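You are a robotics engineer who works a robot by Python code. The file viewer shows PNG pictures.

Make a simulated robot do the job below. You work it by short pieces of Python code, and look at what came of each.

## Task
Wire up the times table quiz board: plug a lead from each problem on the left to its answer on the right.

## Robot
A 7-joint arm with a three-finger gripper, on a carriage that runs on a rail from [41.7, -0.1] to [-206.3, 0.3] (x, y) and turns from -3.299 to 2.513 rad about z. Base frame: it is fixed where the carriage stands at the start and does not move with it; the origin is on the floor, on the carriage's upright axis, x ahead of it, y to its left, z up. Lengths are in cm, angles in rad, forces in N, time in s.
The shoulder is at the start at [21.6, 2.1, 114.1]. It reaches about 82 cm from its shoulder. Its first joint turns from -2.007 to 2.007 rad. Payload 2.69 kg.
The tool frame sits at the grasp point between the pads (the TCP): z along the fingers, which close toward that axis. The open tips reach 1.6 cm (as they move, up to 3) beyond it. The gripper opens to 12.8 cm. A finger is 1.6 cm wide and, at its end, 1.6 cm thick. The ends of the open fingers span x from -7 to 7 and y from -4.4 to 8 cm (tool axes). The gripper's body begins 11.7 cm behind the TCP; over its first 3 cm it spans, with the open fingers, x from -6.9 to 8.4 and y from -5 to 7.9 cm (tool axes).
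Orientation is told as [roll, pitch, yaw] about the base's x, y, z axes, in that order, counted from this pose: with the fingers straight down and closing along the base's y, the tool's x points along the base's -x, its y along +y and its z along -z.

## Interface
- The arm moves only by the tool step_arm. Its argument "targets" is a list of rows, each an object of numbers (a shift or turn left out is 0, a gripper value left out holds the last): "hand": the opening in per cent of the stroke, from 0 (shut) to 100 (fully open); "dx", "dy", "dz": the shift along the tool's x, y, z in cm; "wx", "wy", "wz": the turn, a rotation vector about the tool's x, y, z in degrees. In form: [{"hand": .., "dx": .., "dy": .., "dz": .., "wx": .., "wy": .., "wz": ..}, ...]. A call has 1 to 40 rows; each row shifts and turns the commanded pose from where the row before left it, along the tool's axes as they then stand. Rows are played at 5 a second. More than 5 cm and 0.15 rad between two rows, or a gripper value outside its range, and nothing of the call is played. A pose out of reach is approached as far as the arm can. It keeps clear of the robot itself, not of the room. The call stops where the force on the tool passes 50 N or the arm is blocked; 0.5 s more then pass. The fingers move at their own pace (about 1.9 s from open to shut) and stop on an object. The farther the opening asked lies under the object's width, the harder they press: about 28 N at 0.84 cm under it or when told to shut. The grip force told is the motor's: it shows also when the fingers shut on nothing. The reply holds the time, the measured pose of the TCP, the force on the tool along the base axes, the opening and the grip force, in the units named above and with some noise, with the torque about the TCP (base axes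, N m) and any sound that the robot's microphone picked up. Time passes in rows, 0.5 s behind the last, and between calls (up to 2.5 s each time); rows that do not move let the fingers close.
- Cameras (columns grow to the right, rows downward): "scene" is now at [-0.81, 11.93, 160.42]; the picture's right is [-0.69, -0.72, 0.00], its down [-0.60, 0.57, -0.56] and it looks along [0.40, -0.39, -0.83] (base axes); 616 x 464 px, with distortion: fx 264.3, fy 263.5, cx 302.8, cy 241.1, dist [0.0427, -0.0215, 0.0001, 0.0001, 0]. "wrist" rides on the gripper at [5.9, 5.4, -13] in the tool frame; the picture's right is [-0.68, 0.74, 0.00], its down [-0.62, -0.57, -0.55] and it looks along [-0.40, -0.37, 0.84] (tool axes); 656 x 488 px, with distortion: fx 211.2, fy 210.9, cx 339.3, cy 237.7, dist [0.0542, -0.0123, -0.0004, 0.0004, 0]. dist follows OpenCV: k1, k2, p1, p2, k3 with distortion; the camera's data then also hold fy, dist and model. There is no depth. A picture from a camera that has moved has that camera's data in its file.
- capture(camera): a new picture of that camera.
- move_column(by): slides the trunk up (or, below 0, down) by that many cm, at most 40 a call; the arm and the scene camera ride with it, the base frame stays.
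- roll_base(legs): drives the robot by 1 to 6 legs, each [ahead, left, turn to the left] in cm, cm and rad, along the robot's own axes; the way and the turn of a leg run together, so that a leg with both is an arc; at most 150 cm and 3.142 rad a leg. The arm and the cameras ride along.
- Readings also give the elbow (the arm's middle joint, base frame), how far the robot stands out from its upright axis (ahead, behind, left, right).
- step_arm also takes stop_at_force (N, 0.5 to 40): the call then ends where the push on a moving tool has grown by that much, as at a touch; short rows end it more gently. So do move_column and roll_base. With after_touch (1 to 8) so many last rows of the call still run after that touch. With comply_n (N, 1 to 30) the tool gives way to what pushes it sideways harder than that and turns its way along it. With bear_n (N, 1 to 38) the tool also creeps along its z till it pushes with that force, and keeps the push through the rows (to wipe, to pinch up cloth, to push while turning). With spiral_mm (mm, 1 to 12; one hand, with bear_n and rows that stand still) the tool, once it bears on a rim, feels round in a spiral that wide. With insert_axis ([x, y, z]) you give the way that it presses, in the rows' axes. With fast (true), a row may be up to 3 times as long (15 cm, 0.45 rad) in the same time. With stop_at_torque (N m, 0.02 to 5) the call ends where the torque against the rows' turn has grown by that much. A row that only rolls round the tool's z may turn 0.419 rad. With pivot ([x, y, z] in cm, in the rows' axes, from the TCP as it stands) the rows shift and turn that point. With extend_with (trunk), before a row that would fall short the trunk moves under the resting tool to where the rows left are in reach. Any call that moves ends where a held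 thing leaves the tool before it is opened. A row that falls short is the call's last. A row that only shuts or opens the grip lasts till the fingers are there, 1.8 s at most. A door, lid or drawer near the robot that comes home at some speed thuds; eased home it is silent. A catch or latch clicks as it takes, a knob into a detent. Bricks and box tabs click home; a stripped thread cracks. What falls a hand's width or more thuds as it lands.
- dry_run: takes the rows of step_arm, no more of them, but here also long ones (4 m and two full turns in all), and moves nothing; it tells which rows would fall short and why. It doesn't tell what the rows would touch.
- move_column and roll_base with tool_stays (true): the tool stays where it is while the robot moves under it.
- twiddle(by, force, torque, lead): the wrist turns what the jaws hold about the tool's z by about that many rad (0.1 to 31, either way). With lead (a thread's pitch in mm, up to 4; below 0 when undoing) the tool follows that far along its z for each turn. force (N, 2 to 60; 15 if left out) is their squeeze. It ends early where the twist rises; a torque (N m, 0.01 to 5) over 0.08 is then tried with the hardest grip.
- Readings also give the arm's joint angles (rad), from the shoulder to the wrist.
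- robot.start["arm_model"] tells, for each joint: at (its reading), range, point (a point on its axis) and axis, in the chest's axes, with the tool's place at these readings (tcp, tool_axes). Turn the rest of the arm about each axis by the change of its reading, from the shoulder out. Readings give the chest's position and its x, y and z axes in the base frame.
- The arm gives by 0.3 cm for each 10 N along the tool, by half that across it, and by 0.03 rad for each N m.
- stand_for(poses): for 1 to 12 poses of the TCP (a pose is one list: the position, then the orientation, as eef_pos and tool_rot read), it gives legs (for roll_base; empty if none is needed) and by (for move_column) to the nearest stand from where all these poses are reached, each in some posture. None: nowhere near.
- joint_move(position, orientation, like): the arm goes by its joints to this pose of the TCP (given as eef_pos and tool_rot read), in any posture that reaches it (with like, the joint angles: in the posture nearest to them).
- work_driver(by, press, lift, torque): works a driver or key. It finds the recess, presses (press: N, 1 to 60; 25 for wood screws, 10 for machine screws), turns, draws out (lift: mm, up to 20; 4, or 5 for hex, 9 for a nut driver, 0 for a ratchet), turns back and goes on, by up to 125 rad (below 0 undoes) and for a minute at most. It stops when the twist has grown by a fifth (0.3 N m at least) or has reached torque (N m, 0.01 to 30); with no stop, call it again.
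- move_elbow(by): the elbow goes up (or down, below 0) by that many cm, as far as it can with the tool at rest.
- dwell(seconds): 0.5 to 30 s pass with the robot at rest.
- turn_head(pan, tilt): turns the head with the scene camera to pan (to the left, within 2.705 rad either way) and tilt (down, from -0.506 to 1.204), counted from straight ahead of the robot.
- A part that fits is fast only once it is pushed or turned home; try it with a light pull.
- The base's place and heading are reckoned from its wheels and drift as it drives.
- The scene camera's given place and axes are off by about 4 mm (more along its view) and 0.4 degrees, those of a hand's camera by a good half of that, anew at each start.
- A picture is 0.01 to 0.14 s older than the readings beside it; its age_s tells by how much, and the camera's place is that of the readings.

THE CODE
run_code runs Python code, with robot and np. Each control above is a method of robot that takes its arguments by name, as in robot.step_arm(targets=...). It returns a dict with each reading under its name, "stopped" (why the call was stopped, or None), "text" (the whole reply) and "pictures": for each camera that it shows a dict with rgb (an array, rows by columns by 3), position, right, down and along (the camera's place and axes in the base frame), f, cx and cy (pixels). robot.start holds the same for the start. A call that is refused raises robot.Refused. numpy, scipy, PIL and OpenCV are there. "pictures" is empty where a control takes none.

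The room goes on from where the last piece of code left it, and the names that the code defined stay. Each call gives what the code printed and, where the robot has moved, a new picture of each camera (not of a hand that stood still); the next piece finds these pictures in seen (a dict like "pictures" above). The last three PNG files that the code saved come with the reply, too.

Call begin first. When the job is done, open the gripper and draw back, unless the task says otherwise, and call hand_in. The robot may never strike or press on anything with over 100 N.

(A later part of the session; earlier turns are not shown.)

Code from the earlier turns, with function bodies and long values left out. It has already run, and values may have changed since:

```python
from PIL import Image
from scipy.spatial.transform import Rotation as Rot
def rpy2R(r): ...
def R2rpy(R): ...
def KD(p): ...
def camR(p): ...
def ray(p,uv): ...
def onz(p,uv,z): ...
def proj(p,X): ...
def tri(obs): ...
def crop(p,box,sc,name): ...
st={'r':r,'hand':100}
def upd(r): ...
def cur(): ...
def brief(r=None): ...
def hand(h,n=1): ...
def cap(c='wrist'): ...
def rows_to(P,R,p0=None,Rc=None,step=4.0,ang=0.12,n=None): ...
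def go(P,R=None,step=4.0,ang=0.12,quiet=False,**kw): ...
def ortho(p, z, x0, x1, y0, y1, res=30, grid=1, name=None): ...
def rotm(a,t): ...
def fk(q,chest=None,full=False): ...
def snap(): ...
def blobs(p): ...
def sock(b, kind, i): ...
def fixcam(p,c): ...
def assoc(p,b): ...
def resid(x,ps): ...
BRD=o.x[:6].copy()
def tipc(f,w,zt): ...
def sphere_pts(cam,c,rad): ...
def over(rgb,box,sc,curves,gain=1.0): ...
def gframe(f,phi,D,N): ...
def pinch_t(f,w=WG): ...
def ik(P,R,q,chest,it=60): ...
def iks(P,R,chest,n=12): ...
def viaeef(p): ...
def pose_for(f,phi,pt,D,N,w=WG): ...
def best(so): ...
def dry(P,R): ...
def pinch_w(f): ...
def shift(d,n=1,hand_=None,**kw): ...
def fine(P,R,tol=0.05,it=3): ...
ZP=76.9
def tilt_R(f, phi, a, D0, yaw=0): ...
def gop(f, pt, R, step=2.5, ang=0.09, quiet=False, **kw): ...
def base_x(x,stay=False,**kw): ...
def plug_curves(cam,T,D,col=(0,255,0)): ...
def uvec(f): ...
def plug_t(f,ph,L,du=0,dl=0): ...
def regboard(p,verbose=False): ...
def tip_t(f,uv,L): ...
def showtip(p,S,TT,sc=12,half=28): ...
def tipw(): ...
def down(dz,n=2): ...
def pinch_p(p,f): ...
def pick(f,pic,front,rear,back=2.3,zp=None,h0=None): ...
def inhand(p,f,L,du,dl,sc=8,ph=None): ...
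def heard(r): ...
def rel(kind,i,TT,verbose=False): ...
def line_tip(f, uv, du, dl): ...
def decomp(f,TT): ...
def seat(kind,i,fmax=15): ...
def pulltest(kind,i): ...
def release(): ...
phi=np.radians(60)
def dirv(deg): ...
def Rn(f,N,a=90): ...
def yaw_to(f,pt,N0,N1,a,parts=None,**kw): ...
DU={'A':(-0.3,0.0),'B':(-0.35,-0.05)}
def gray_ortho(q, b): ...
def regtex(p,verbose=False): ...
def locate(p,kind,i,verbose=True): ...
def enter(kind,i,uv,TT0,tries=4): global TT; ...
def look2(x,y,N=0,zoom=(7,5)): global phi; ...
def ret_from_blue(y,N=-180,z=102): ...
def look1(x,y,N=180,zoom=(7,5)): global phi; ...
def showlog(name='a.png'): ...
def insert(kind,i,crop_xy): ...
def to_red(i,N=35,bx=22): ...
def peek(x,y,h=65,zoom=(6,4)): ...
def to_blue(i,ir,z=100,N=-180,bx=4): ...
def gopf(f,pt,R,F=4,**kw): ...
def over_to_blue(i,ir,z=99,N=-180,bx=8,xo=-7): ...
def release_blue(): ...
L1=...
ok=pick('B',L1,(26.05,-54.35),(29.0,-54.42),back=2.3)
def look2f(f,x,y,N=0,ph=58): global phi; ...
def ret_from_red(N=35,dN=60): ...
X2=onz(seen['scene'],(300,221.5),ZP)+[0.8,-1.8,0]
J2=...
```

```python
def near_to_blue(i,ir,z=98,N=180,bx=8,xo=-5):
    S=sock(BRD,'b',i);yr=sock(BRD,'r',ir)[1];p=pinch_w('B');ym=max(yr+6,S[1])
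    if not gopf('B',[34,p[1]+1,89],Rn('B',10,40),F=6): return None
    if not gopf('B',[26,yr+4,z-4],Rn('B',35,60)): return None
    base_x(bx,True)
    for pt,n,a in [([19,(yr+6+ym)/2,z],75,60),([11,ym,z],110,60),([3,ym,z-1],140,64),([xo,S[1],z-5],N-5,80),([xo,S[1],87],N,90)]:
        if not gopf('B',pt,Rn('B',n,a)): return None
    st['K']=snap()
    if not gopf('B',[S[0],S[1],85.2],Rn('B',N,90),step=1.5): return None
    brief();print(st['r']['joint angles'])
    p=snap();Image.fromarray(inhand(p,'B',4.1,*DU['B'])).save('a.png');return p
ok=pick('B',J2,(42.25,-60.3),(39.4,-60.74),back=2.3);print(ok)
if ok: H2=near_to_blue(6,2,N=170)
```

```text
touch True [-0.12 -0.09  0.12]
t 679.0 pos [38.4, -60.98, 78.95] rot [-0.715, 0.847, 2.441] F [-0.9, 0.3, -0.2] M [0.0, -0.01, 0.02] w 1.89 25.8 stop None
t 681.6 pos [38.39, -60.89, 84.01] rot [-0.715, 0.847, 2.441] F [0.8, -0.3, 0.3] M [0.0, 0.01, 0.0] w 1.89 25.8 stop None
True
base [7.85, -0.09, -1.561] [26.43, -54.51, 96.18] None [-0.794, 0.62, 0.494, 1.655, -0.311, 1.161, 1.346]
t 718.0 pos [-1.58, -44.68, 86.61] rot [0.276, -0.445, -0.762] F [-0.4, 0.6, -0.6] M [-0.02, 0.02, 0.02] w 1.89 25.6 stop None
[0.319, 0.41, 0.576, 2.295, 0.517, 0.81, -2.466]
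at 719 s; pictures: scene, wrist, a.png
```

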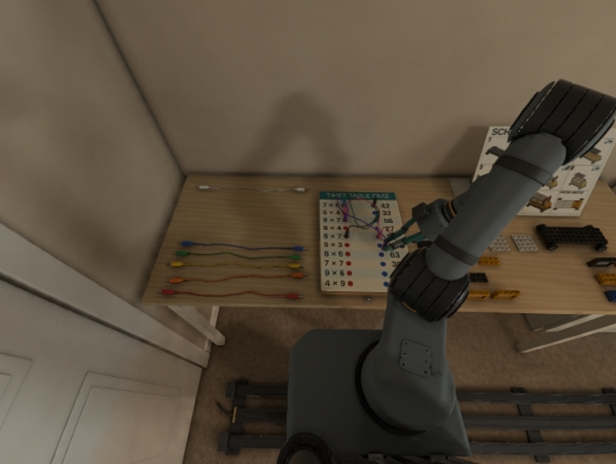

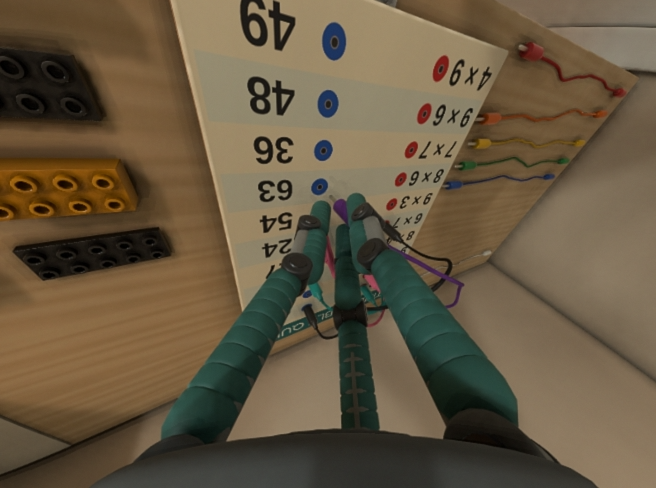

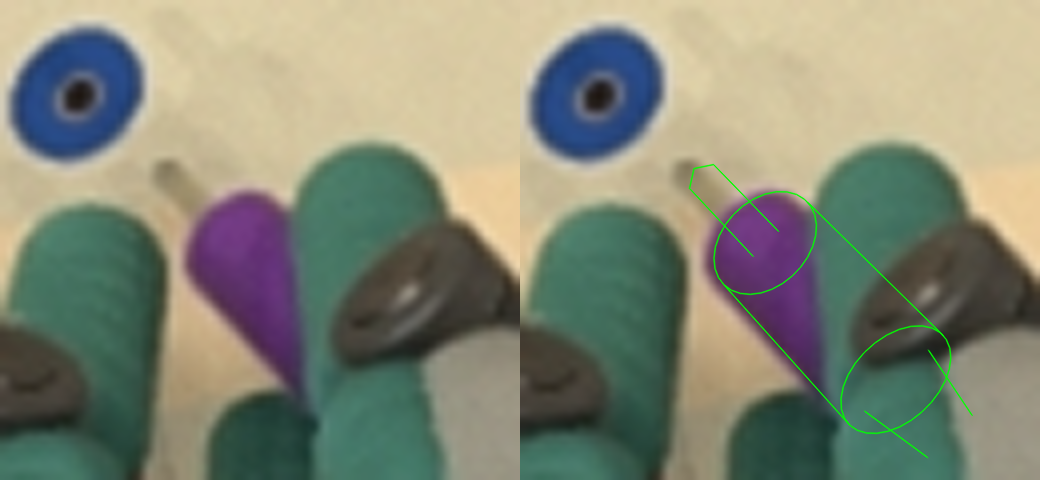

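```python
def ret_from_blueB(y,N=180,z=102):
    p=pinch_w('B');gop('B',[p[0],p[1],z-2],Rn('B',N,90),quiet=True,step=3)
    gop('B',[2,y,z],Rn('B',180,60),quiet=True,step=3)
if insert('b',6,(161,166)):
    release_blue();ret_from_blueB(-52,170)
    L1=look1(28,-48.3)
    crop(cap('scene'),(380,150,560,310),4,'c.png')
```

```text
[ 4.3  -0.3  -0.12]
tex [-0.082, 0.052, -0.037, 0.002] 35 rms 0.1
try 0 aim [0.04 0.03 0.47] end [ 0.04  0.04 -0.47] stopped False [0.06, -1.95, -0.27] []
1.4 3.6 2.4 2.9 4.8 7.7 10.8 7.9* 11.6 
depth [ 0.03  0.02 -1.86] ['heard: snap'] [-0.53, -0.76, 12.08] [0.0, -0.23, 0.0]
pull [-0.3, 0.48, -8.0] depth [-0.01 -0.01 -1.81]
inserted True
t 742.5 pos [-7.8, -44.21, 88.97] rot [0.278, -0.446, -0.761] F [0.4, -0.2, 0.1] M [0.01, -0.06, -0.02] w 2.96 0.0 stop None
base [40.42, -0.29, -1.558] [33.74, -51.99, 104.19] None [0.03, 0.199, 0.162, 1.812, -0.386, 1.381, -1.658]
t 752.3 pos [30.67, -51.11, 84.82] rot [-0.723, 0.848, -0.863] F [0.8, -0.5, -0.3] M [-0.03, 0.0, 0.01] w 2.96 0.0 stop None
   err 0.14 0.006 q [-0.436, 0.202, 1.044, 2.026, -1.642, 1.262, 0.099]
at 753 s; pictures: scene, wrist, b.png, c.png
```

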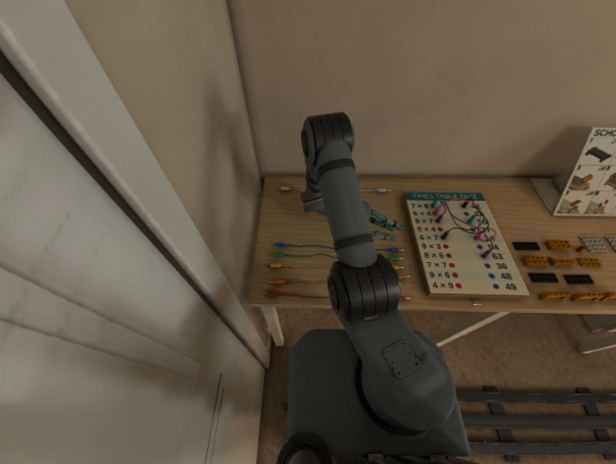

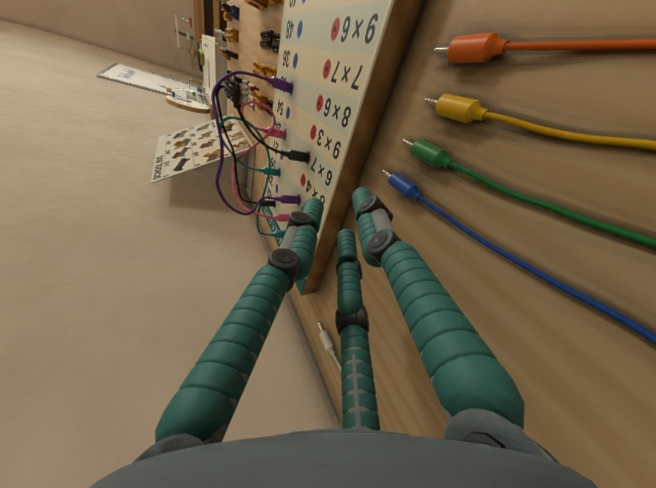

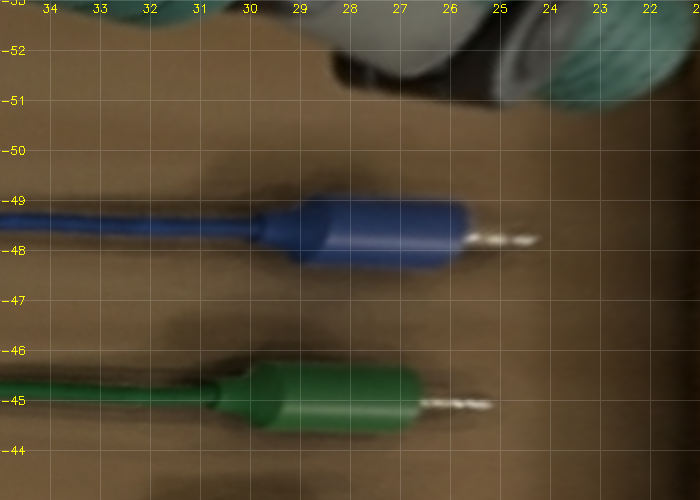

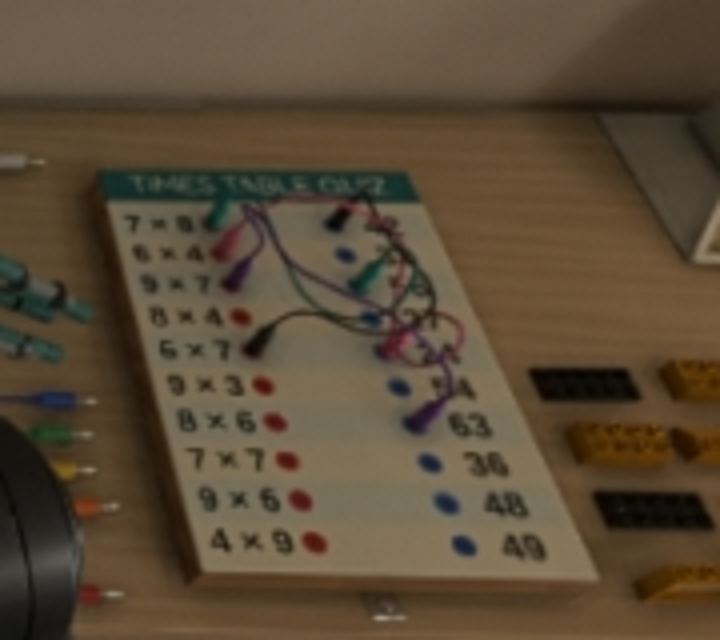

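```python
hand(19.5)
ok=pick('B',L1,(25.95,-48.3),(28.9,-48.41),back=2.3);print(ok)
if ok: H2=to_red(3,N=18)
```

```text
touch True [ 0.1  -0.01  0.16]
t 761.9 pos [29.66, -48.47, 78.82] rot [-0.716, 0.845, -0.9] F [0.7, 0.7, 0.6] M [0.0, 0.0, -0.01] w 1.75 26.5 stop None
t 764.4 pos [29.69, -48.39, 83.95] rot [-0.714, 0.843, -0.898] F [-0.4, 0.0, -0.5] M [-0.04, 0.01, -0.01] w 1.75 26.3 stop None
True
base [22.19, -0.21, -1.562] [27.3, -51.7, 87.14] None [-0.141, 0.059, 0.482, 2.173, -0.152, 0.574, -1.101]
t 777.6 pos [23.73, -54.52, 87.78] rot [0.001, -0.006, 2.929] F [-0.3, -0.2, -0.7] M [0.02, -0.01, 0.04] w 1.75 26.1 stop None
   err 0.21 0.007 q [-0.449, 0.607, 0.567, 1.957, -0.195, 0.717, 1.457]
t 782.0 pos [13.03, -55.23, 86.68] rot [0.276, -0.448, 2.88] F [0.2, -0.3, -1.1] M [0.02, 0.01, -0.05] w 1.75 27.0 stop None
   err 0.23 0.011 q [-0.822, 1.045, 0.7, 1.967, -1.33, 0.56, 2.492]
at 783 s; pictures: scene, wrist, a.png
```

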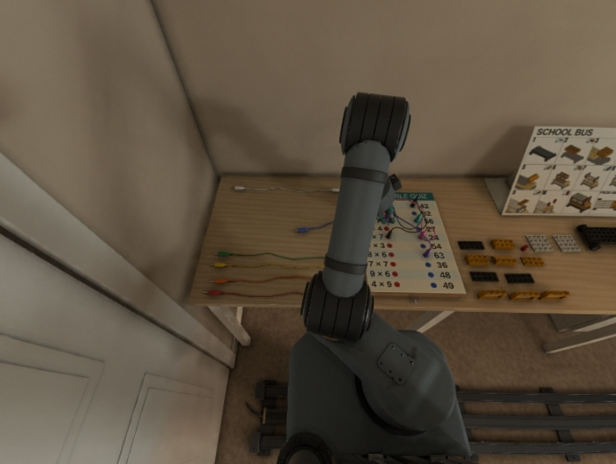

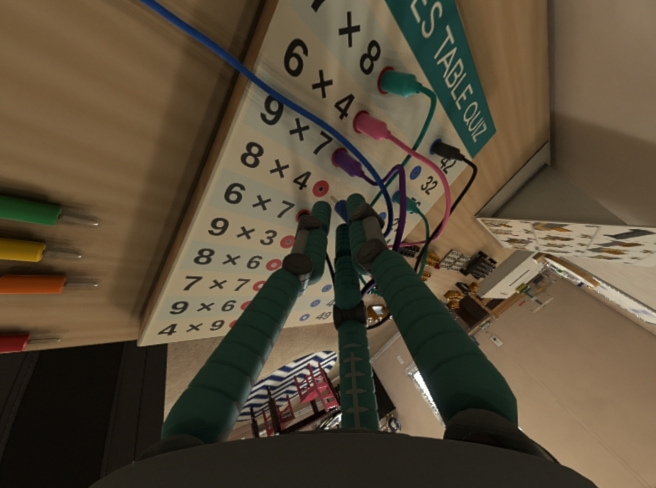

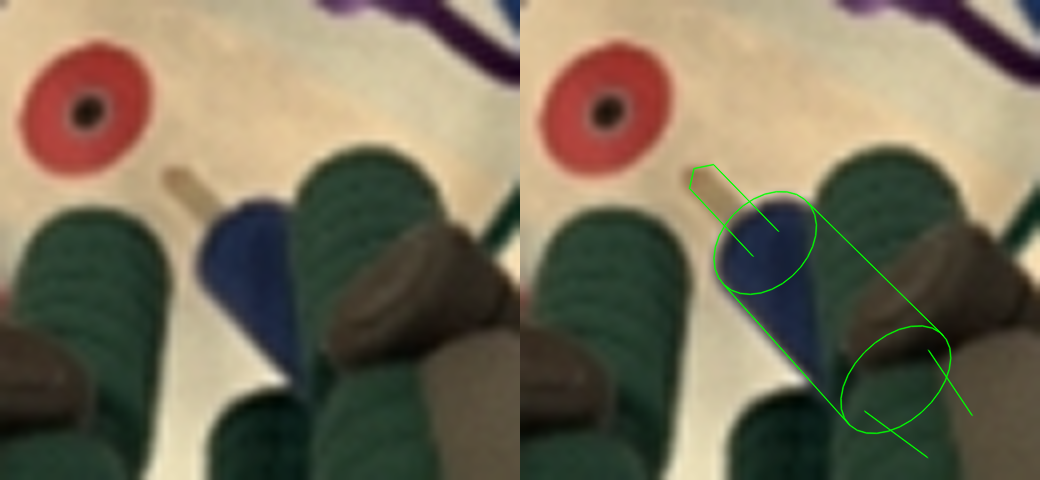

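```python
X2=onz(seen['scene'],(302,230.5),ZP)+[0.6,-1.3,0];print(X2)
if insert('r',3,(171,174)):
    release();ret_from_red(18,70)
    J2=look2f('A',X2[0]-0.8,X2[1],12,58)
```

```text
[ 40.49 -56.5   76.9 ]
[ 4.07 -0.31 -0.11]
tex [-0.104, -0.024, 0.06, 0.003] 31 rms 0.17
try 0 aim [-0.    0.05  0.59] end [ 0.05  0.06 -0.48] stopped False [-1.37, -1.4, 1.66] []
3.0 2.8 2.6 4.3 6.8 9.1 8.0 8.2* 11.6 
depth [ 0.04  0.04 -1.8 ] ['heard: snap'] [1.14, 1.15, 11.58] [-0.03, 0.11, 0.0]
pull [2.39, -0.02, -2.94] depth [ 0.04  0.05 -1.81]
inserted True
t 805.0 pos [16.13, -53.78, 95.23] rot [0.276, -0.448, 2.879] F [0.4, 0.0, -0.6] M [0.0, 0.0, -0.02] w 2.99 0.0 stop None
t 813.1 pos [37.8, -56.64, 84.41] rot [1.018, -0.002, -1.366] F [-0.2, 0.5, -0.1] M [-0.01, 0.0, 0.0] w 2.99 0.1 stop None
   err 0.17 0.008 q [0.014, 0.185, 1.148, 1.562, 0.571, 1.45, -1.567]
at 816 s; pictures: scene, wrist, b.png
```

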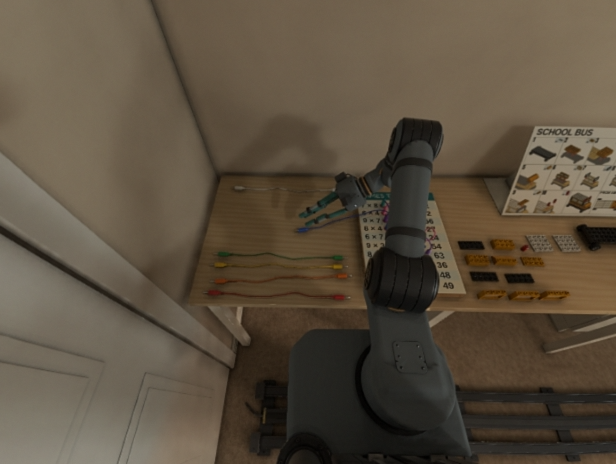

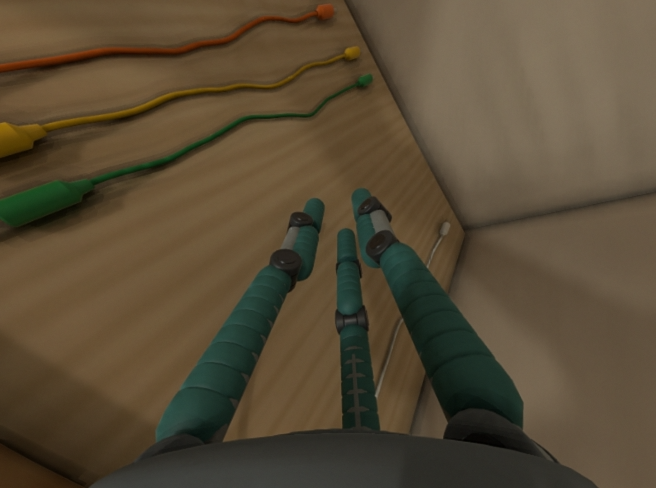

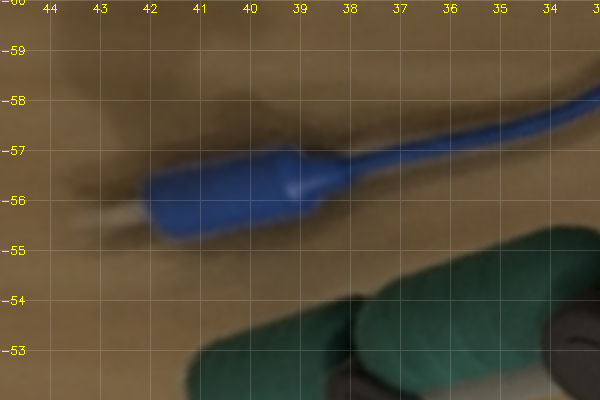

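```python
ok=pick('A',J2,(41.8,-55.85),(38.95,-56.42),back=2.3);print(ok)
if ok:
    gopf('A',[34,-57,89],Rn('A',5,40),F=6)
    H2=over_to_blue(1,3,z=100,xo=-6,bx=6)
    Image.fromarray(st['K']['rgb']).save('b.png')
```

```text
touch True [-0.14 -0.06  0.09]
t 828.2 pos [37.94, -56.69, 79.03] rot [1.015, 0.0, -1.372] F [0.1, -0.2, 0.4] M [0.03, -0.03, 0.04] w 1.68 26.6 stop None
t 830.8 pos [38.0, -56.65, 84.0] rot [1.014, 0.0, -1.374] F [-0.2, -0.1, 0.1] M [-0.03, 0.0, 0.0] w 1.68 27.6 stop None
True
base [5.94, -0.14, -1.558] [26.65, -57.95, 97.99] None [-0.499, 0.176, 0.541, 1.482, -0.372, 1.318, 0.401]
t 867.8 pos [-1.62, -62.59, 86.57] rot [-0.563, -0.001, 1.57] F [-0.7, -0.6, -0.6] M [0.02, 0.02, -0.02] w 1.65 26.8 stop None
[-0.204, 0.775, 1.089, 1.058, 0.003, 1.607, 1.909]
at 868 s; pictures: scene, wrist, a.png, b.png
```

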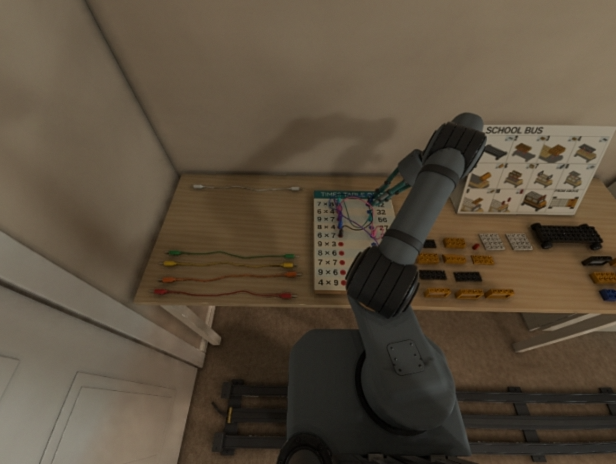

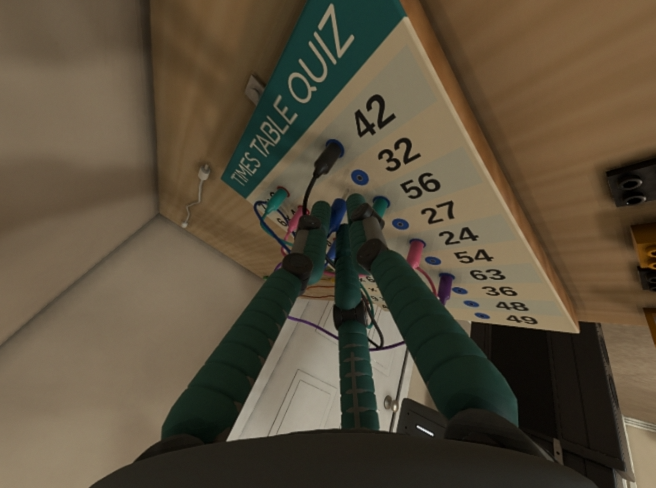

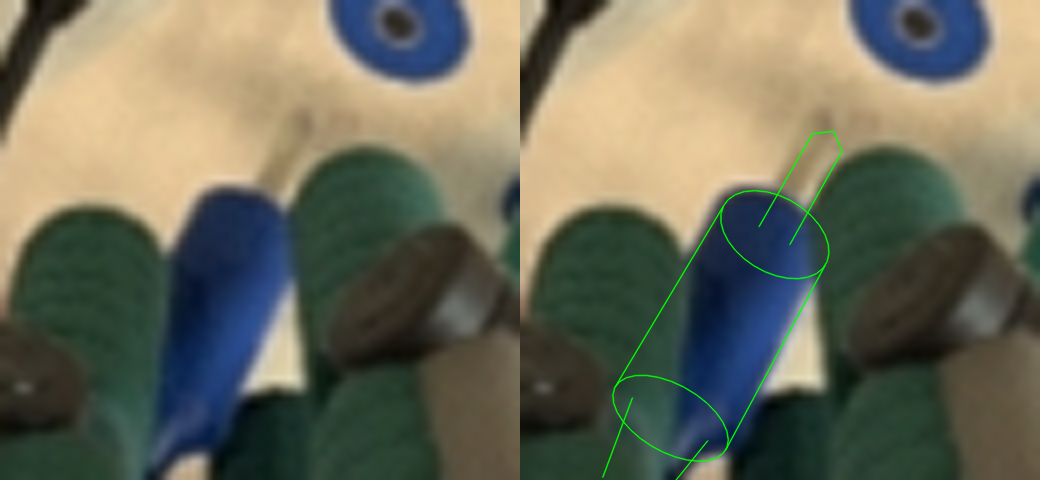

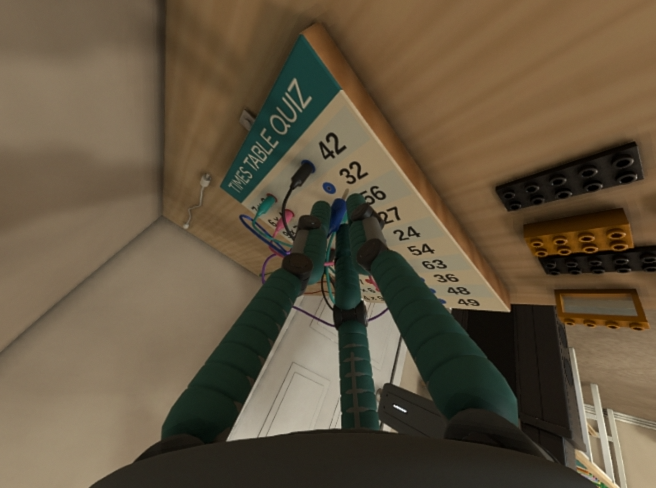

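```python
if insert('b',1,(305,117)):
    release_blue();ret_from_blue(-55,z=103)
    L1=look1(29,-45)
    crop(cap('scene'),(380,150,560,310),4,'c.png')
```

```text
[ 4.22 -0.37 -0.16]
tex [-0.106, 0.042, 0.026, 0.002] 25 rms 0.07
try 0 aim [-0.05 -0.04  0.56] end [-0.02 -0.03 -0.4 ] stopped False [-0.24, -0.13, 1.18] []
2.8 3.0 3.1 4.5 8.2 9.4 10.3 12.3 9.1* 12.7 
depth [-0.01 -0.18 -1.73] ['heard: snap'] [0.07, -1.91, 12.45] [0.0, -0.26, -0.03]
pull [1.25, -2.63, -3.8] depth [-0.01 -0.16 -1.77]
inserted True
t 900.3 pos [-8.38, -62.43, 88.57] rot [-0.565, 0.004, 1.573] F [-0.4, -0.2, 0.2] M [0.01, 0.02, 0.0] w 2.89 0.1 stop None
t 909.4 pos [2.82, -55.43, 105.35] rot [0.0, -0.003, -1.92] F [0.3, 0.4, -0.3] M [0.0, 0.02, 0.03] w 2.96 0.1 stop None
   err 0.18 0.003 q [-0.007, 0.115, 0.246, 1.621, -0.442, 1.513, -0.19]
base [39.91, -0.19, -1.565] [37.32, -55.3, 105.3] None [-0.005, 0.117, 0.246, 1.621, -0.438, 1.515, -0.19]
t 917.6 pos [31.63, -47.79, 84.75] rot [-0.718, 0.857, -0.868] F [0.6, 0.6, -0.3] M [-0.03, 0.02, 0.06] w 2.91 0.2 stop None
   err 0.14 0.012 q [-0.183, -0.25, 1.012, 2.143, -1.47, 1.232, 0.194]
at 918 s; pictures: scene, wrist, b.png, c.png
```

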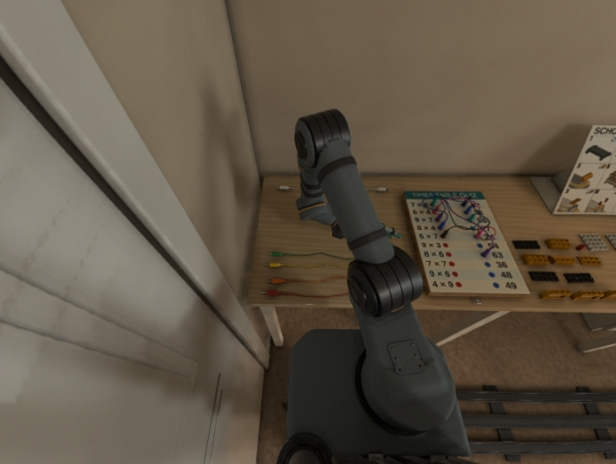

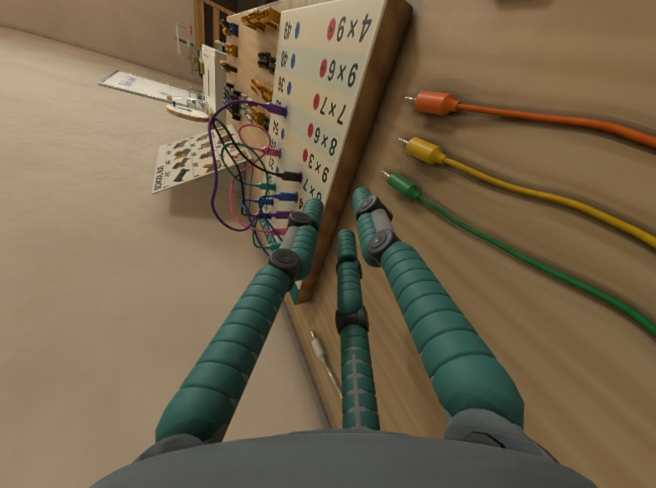

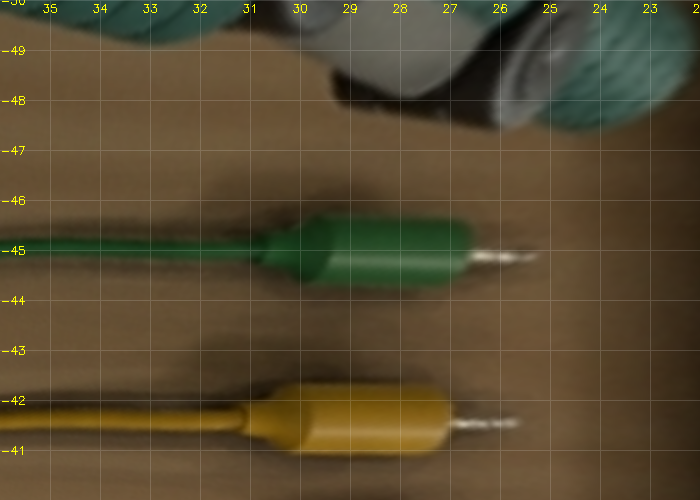

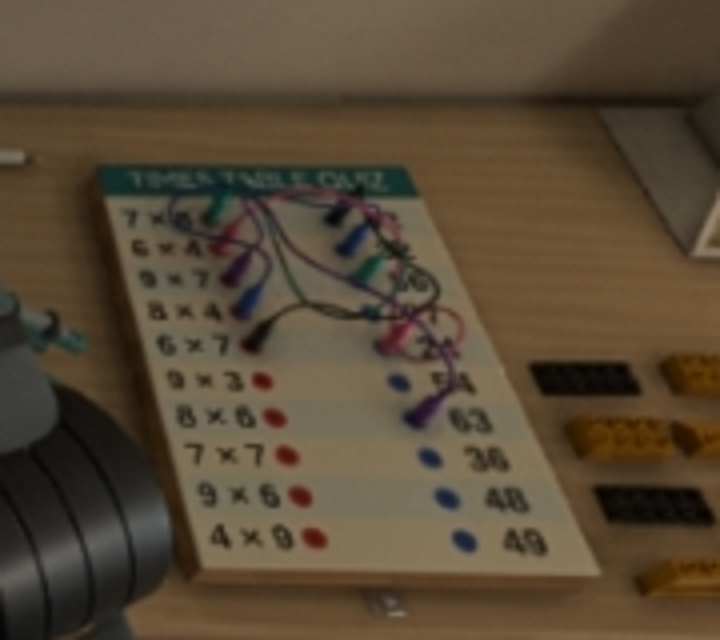

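```python
hand(19.5)
ok=pick('B',L1,(26.9,-44.92),(29.85,-44.98),back=2.3);print(ok)
if ok:
    r=upd(robot.move_column(by=7,tool_stays=True));print(r['chest position'],r['stopped'])
    H2=to_red(5,N=25)
```

```text
touch True [-0.05 -0.04  0.05]
t 926.8 pos [30.6, -45.04, 78.87] rot [-0.716, 0.843, -0.879] F [-0.1, 0.1, -0.2] M [0.03, 0.02, 0.01] w 1.77 27.2 stop None
t 929.2 pos [30.68, -45.19, 84.02] rot [-0.714, 0.843, -0.879] F [0.9, -0.5, -0.7] M [0.01, 0.02, -0.04] w 1.77 27.0 stop None
True
[40.28, -0.08, 116.77] None
base [22.68, 0.13, -1.568] [27.27, -46.48, 87.22] None [0.007, -0.188, 0.618, 2.428, -0.044, 0.113, -0.871]
t 944.2 pos [23.74, -47.22, 87.64] rot [-0.002, 0.0, 3.048] F [0.1, -0.3, -0.3] M [0.02, 0.0, -0.01] w 1.77 27.2 stop None
   err 0.12 0.007 q [-0.319, 0.475, 0.618, 2.363, -0.047, 0.19, 1.464]
t 948.6 pos [12.89, -47.84, 86.75] rot [0.276, -0.446, 2.994] F [0.6, 0.4, 0.7] M [-0.01, -0.01, -0.02] w 1.77 27.5 stop None
   err 0.05 0.005 q [-1.548, 1.899, 0.935, 1.789, -1.585, 0.421, 2.604]
at 949 s; pictures: scene, wrist, a.png
```

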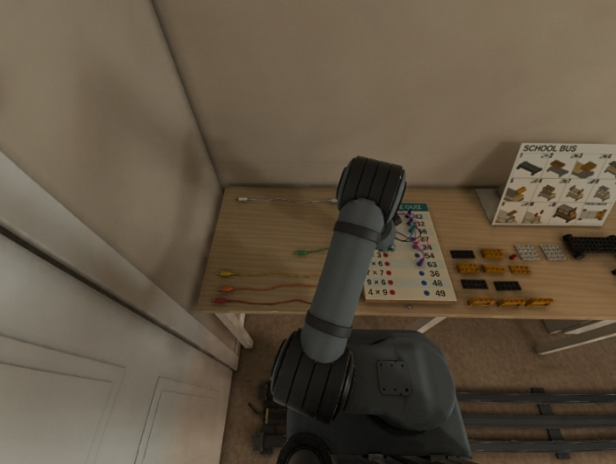

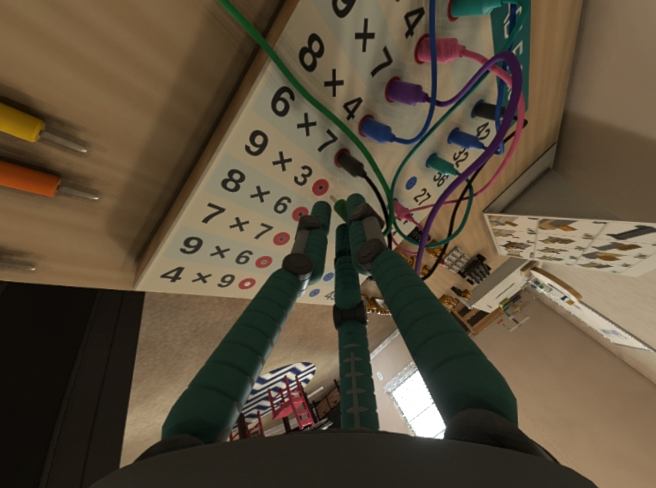

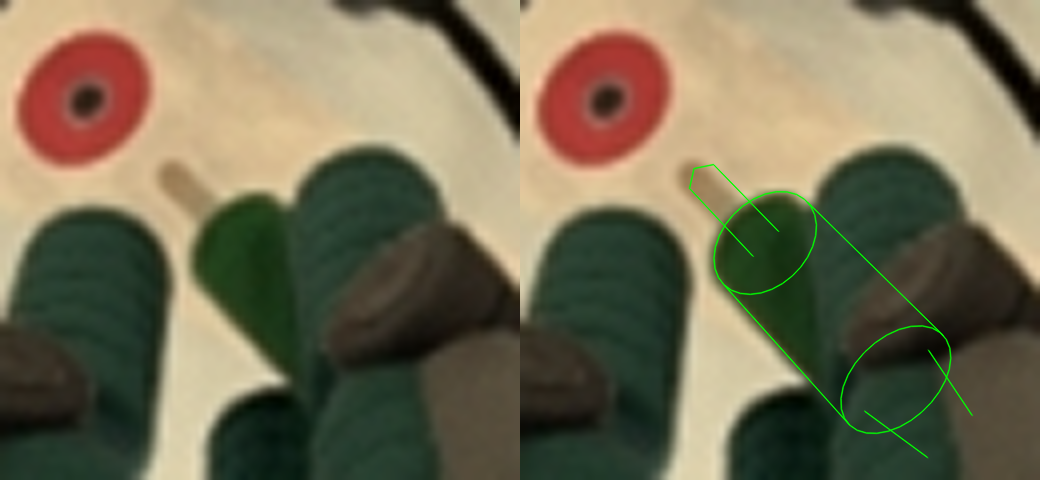

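```python
X2=onz(seen['scene'],(301,253),ZP)+[0.8,-1.0,0];print(X2)
if insert('r',5,(167,167)):
    release();ret_from_red(25,70);print(st['r']['joint angles'])
    J2=look2f('A',X2[0]-0.8,X2[1],10,58)
```

```text
[ 41.32 -50.62  76.9 ]
[ 4.21 -0.32 -0.09]
tex [-0.099, 0.052, 0.06, 0.002] 29 rms 0.12
try 0 aim [-0.05  0.03  0.46] end [-0.02 -0.   -0.41] stopped False [0.14, -0.32, -0.5] []
1.7 2.1 2.6 2.8 5.5 7.5 9.9 7.6* 9.6 13.9 
depth [-0.05 -0.03 -1.85] ['heard: snap'] [2.98, 1.69, 13.22] [-0.06, 0.16, -0.02]
pull [2.73, -0.37, -2.44] depth [-0.04 -0.01 -1.85]
inserted True
t 972.9 pos [15.85, -46.47, 95.36] rot [0.276, -0.445, 2.996] F [0.3, -0.5, 0.0] M [-0.02, 0.02, 0.03] w 2.93 0.2 stop None
[-0.827, 0.85, 0.394, 2.171, -0.171, 0.67, 0.246]
t 980.5 pos [38.58, -50.88, 84.57] rot [1.012, 0.003, -1.395] F [0.4, 0.5, -0.4] M [0.04, -0.06, -0.01] w 2.93 0.0 stop None
   err 0.16 0.003 q [-0.34, 0.709, 1.281, 1.665, 0.572, 1.323, -1.752]
at 983 s; pictures: scene, wrist, b.png
```

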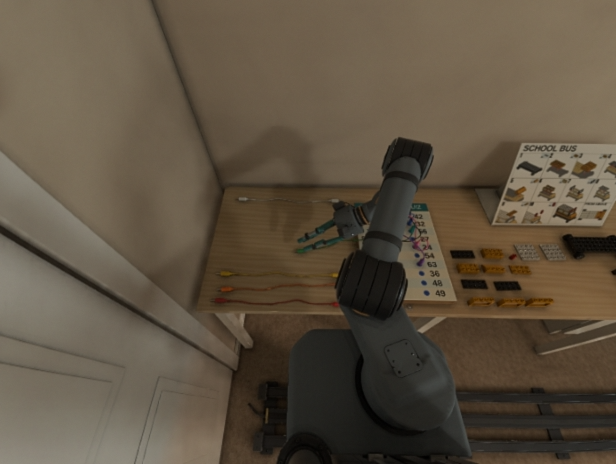

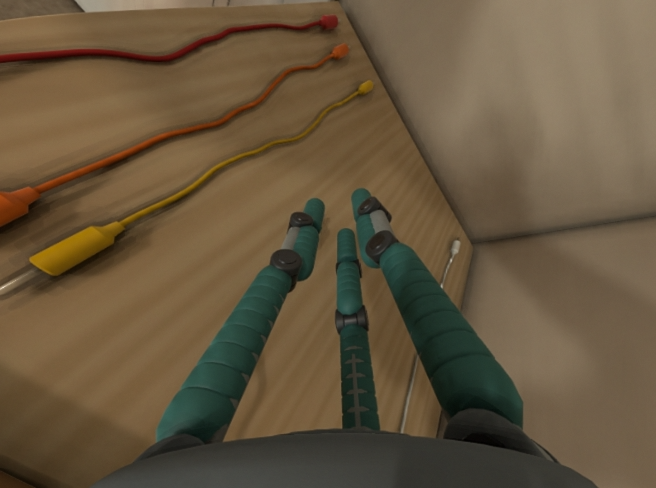

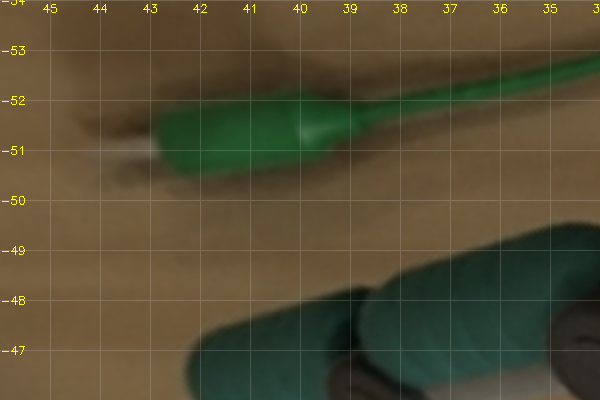

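```python
ok=pick('A',J2,(42.55,-51.17),(39.65,-51.53),back=2.3);print(ok)
if ok:
    gopf('A',[34,-51,89],Rn('A',5,40),F=6)
    H2=over_to_blue(3,5,z=100,xo=-7,bx=6)
    Image.fromarray(st['K']['rgb']).save('b.png')
```

```text
touch True [0.04 0.   0.15]
t 995.1 pos [38.92, -51.62, 79.03] rot [1.014, 0.0, -1.449] F [0.2, -0.5, 0.6] M [0.01, 0.02, -0.02] w 1.63 26.3 stop None
t 997.7 pos [38.91, -51.49, 84.06] rot [1.012, 0.0, -1.444] F [0.6, 0.3, -0.8] M [-0.02, 0.03, 0.04] w 1.63 26.0 stop None
True
base [5.84, -0.26, -1.564] [26.77, -51.1, 98.19] None [-0.836, 0.586, 0.503, 1.855, -0.241, 0.922, 0.447]
t 1035.0 pos [-1.72, -55.4, 86.87] rot [-0.558, 0.001, 1.57] F [-0.5, -0.3, -0.4] M [-0.01, 0.05, -0.01] w 1.63 26.7 stop None
[-0.309, 0.984, 1.084, 1.4, 0.136, 1.274, 1.789]
at 1036 s; pictures: scene, wrist, a.png, b.png
```

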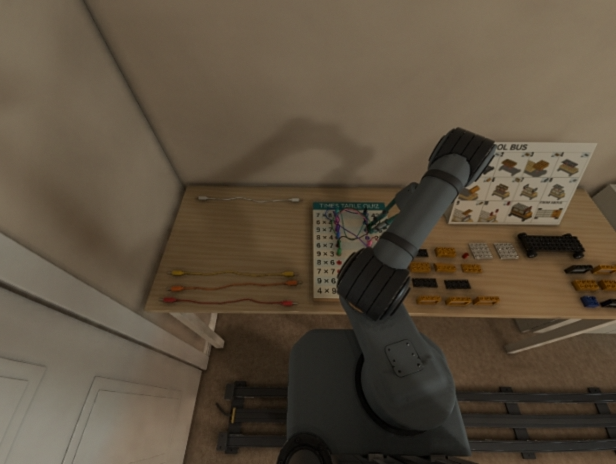

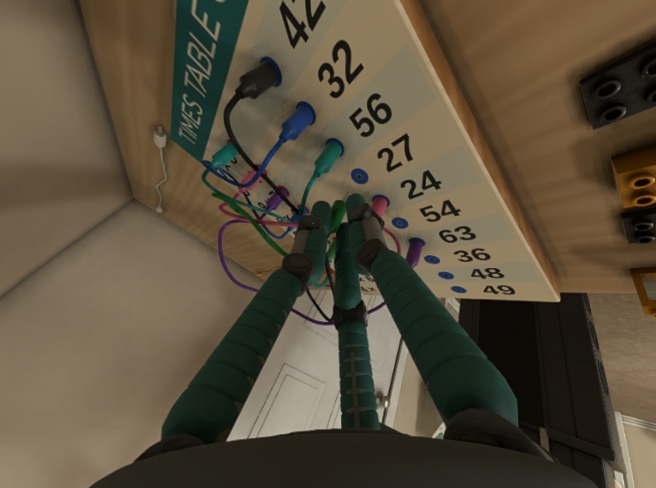

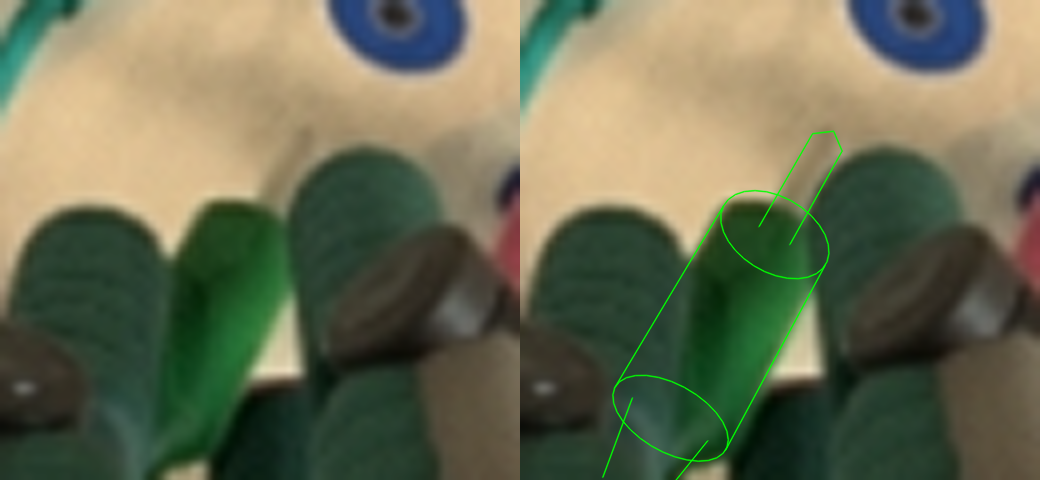

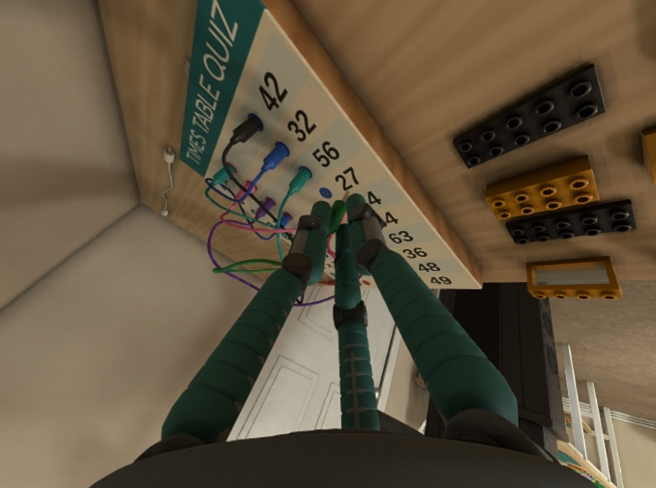

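```python
if insert('b',3,(305,131)):
    release_blue();ret_from_blue(-53,z=103)
    L1=look1(29,-41.6)
    crop(cap('scene'),(380,150,560,310),4,'c.png')
```

```text
[ 4.03 -0.34 -0.08]
tex [-0.2, 0.159, 0.16, -0.0] 23 rms 0.1
try 0 aim [0.03 0.   0.5 ] end [ 0.02 -0.06 -0.42] stopped False [-1.63, -0.98, 1.61] []
3.1 2.7 2.7 3.8 6.7 9.4 11.1 9.2* 11.7 
depth [ 0.04 -0.08 -1.71] ['heard: snap'] [-1.72, -2.49, 11.51] [-0.04, -0.23, -0.05]
pull [-1.13, -2.67, -5.16] depth [ 0.03 -0.08 -1.71]
inserted True
t 1064.4 pos [-8.13, -55.29, 88.47] rot [-0.559, -0.006, 1.567] F [-0.1, 0.4, 0.1] M [-0.02, -0.03, 0.0] w 2.92 0.0 stop None
t 1073.5 pos [2.78, -53.27, 105.41] rot [0.002, 0.0, -1.921] F [-0.6, -0.3, 0.3] M [-0.03, -0.02, -0.04] w 2.92 0.0 stop None
   err 0.16 0.002 q [-0.34, 0.604, 0.311, 1.834, -0.318, 1.169, -0.229]
base [41.11, -0.26, -1.562] [37.82, -53.31, 105.32] None [-0.339, 0.604, 0.312, 1.833, -0.318, 1.169, -0.229]
t 1081.8 pos [31.54, -44.37, 84.93] rot [-0.715, 0.855, -0.858] F [0.6, -0.3, 0.3] M [0.03, 0.03, 0.0] w 2.92 0.0 stop None
   err 0.09 0.007 q [-0.831, 0.724, 1.26, 2.046, -1.885, 1.225, 0.367]
at 1082 s; pictures: scene, wrist, b.png, c.png
```

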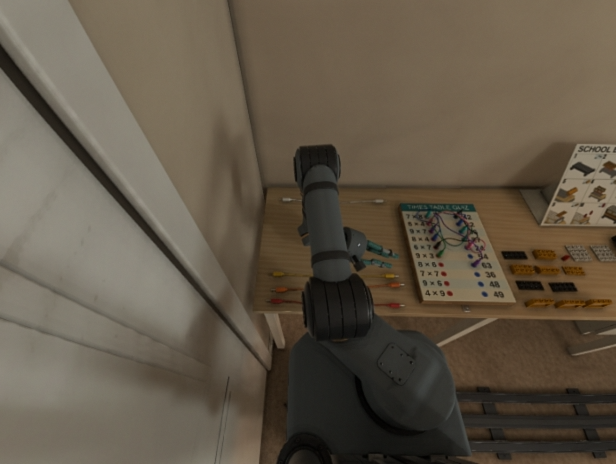

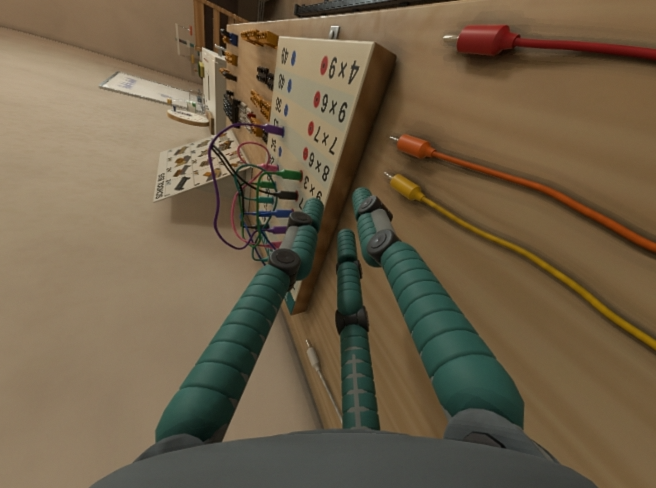

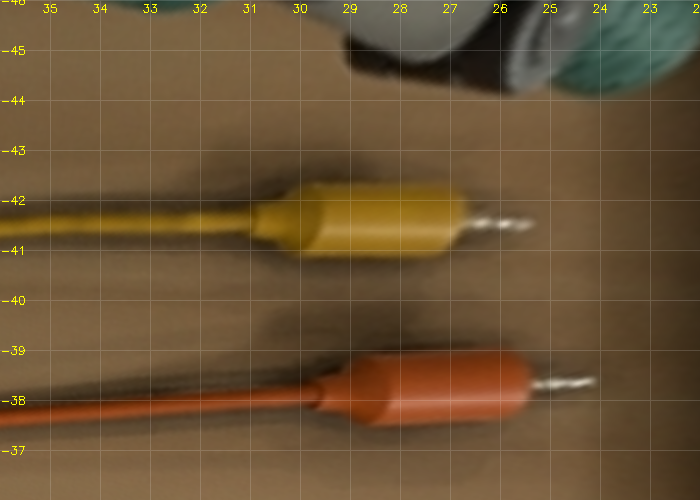

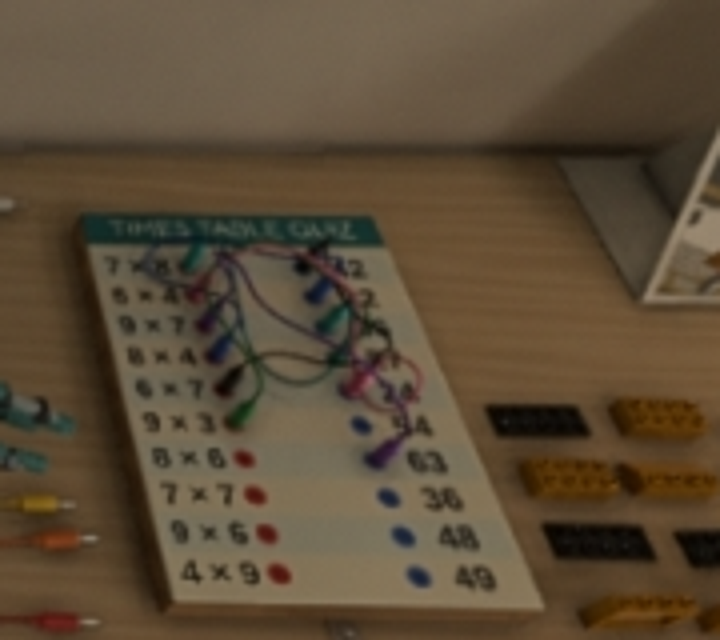

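```python
def gopf(f,pt,R,F=4,**kw):
    for k in range(4):
        r=gop(f,pt,R,quiet=True,stop_at_force=F,**kw)
        if r['stopped'] and 'left the tool' in r['stopped'] and 1.5<r['gripper_width']<1.95 and r['finger_force']>15: continue
        P,Rm=cur()
        return (not r['stopped']) and np.linalg.norm(P+Rm@pinch_t(f)-pt)<0.8 and np.linalg.norm(Rot.from_matrix(Rm.T@R).as_rotvec())<0.04
    return False
def to_red(i,N=25,yy=None):
    S=sock(BRD,'r',i);p=pinch_w('B');y=yy or min(p[1],S[1]+1)
    seq=[([27,(p[1]+y)/2,85.5],180,60),([25.5,y,85.5],130,60),([24,y,85.5],80,60),([23,y,85.5],N,60),([17,S[1],85.3],N,90),([S[0],S[1],85.2],N,90)]
    for pt,n,a in seq:
        ok=gopf('B',pt,Rn('B',n,a),F=6,ang=0.12);print(st['r']['joint angles'])
        if not ok: return None
    p=snap();Image.fromarray(inhand(p,'B',4.1,*DU['B'])).save('a.png');return p
hand(19.5)
ok=pick('B',L1,(27.05,-41.6),(30.0,-41.6),back=2.3);print(ok)
if ok: H2=to_red(6)
```

```text
touch True [ 0.06 -0.19  0.03]
t 1091.2 pos [30.89, -41.79, 78.85] rot [-0.713, 0.844, -0.863] F [0.8, 0.3, -0.2] M [0.01, 0.0, -0.05] w 1.75 26.7 stop None
t 1093.8 pos [30.9, -41.75, 83.94] rot [-0.713, 0.844, -0.863] F [0.6, -0.1, -0.4] M [0.0, 0.01, -0.02] w 1.75 27.4 stop None
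True
[-0.278, 1.012, 0.609, 2.255, -0.072, 0.318, -1.869]
[-0.333, 1.096, 0.635, 2.159, -0.11, 0.405, -1.021]
[-0.394, 1.19, 0.665, 2.096, -0.115, 0.443, -0.197]
[-0.459, 1.265, 0.693, 2.021, -0.131, 0.492, 0.737]
[-1.651, 2.302, 0.991, 1.55, -1.155, 0.316, 1.936]
[-1.302, 2.135, 0.976, 1.583, -1.134, 0.197, 1.824]
at 1110 s; pictures: scene, wrist, a.png
```

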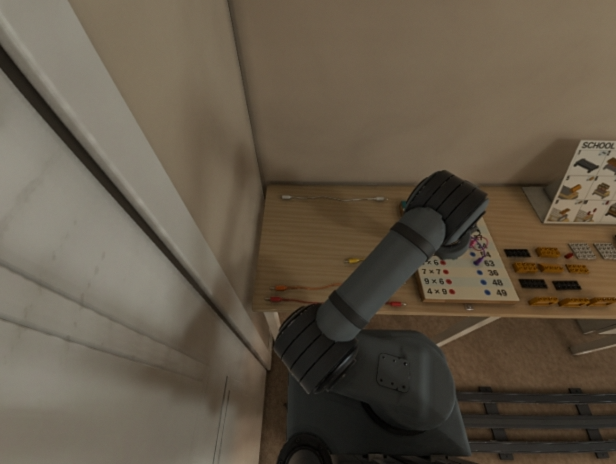

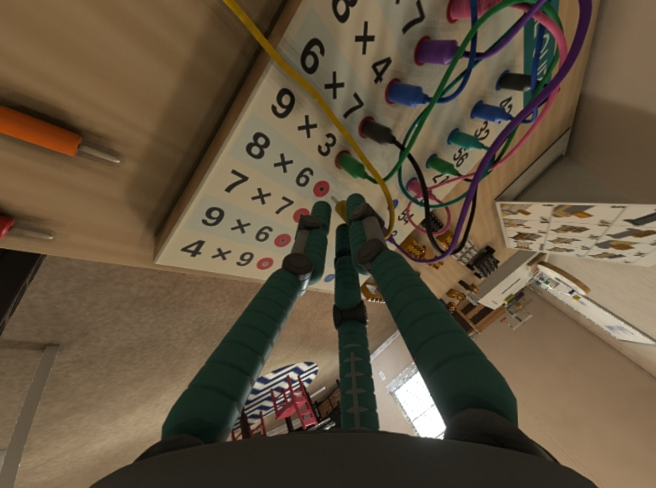

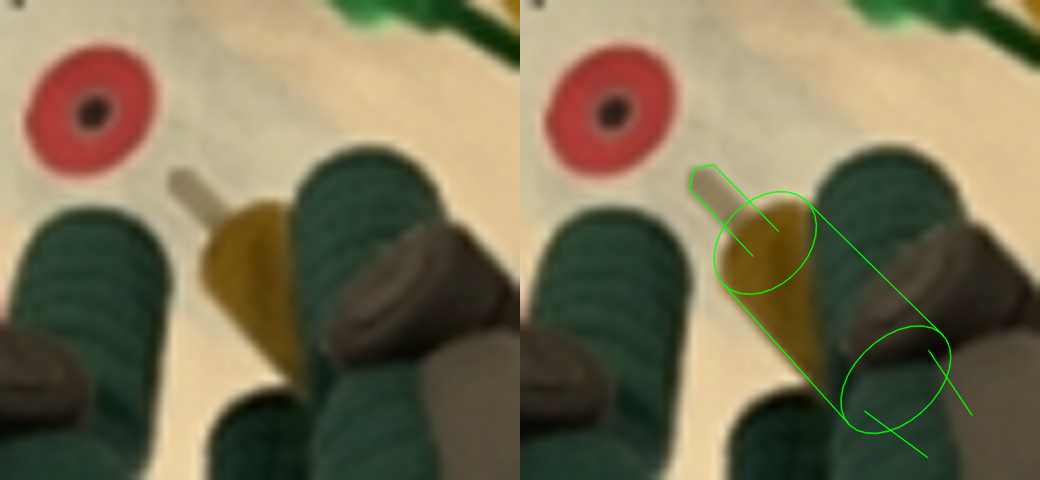

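```python
X2=onz(seen['scene'],(353,261),ZP)+[0.8,-1.0,0];print(X2)
shift([0,0,0.7],1)
r=upd(robot.move_column(by=-8,tool_stays=True));print(r['chest position'],r['stopped'],r['joint angles'],r['stands out'])
if insert('r',6,(175,175)):
    release();print(st['r']['joint angles'])
    base_x(24,True)
    ret_from_red(25,-10);print(st['r']['joint angles'])
    J2=look2f('B',X2[0]-0.8,X2[1]-0.8,10,60)
```

```text
[ 41.29 -46.63  76.9 ]
[40.86, -0.1, 107.4] None [-0.897, 1.792, 0.614, 1.916, -0.929, 0.182, 1.574] [49.5, 21.9, 22.0, 268.3]
[ 4.   -0.32 -0.09]
tex [-0.124, 0.115, -0.01, 0.001] 23 rms 0.1
try 0 aim [0.03 0.   0.44] end [-0.04  0.   -0.45] stopped False [-1.22, 0.42, -0.21] []
1.3 3.0 2.3 2.7 5.1 6.3 9.3 7.7 7.9* 11.5 
depth [-0.04  0.   -1.88] ['heard: snap'] [1.51, 1.16, 11.39] [-0.09, 0.2, 0.02]
pull [0.22, -0.09, -2.73] depth [-0.03  0.01 -1.87]
inserted True
t 1137.2 pos [15.92, -42.7, 95.23] rot [0.286, -0.448, 2.991] F [0.4, -0.2, -0.1] M [-0.02, 0.02, -0.01] w 2.97 0.1 stop None
[-0.689, 1.583, 0.264, 2.136, -0.565, 0.297, 1.143]
base [24.11, 0.3, -1.558] [15.87, -42.72, 95.21] None [-1.22, 1.613, 0.211, 2.22, -1.005, 0.531, 1.885]
[-1.089, 1.204, 0.201, 1.983, -0.302, 1.122, 1.414]
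t 1146.9 pos [38.46, -47.58, 84.3] rot [-0.724, 0.855, 2.449] F [0.4, 0.6, -0.3] M [0.01, 0.05, -0.02] w 2.97 0.0 stop None
   err 0.12 0.01 q [-0.607, 1.126, 1.04, 1.752, 0.328, 1.536, 0.353]
at 1150 s; pictures: scene, wrist, b.png
```

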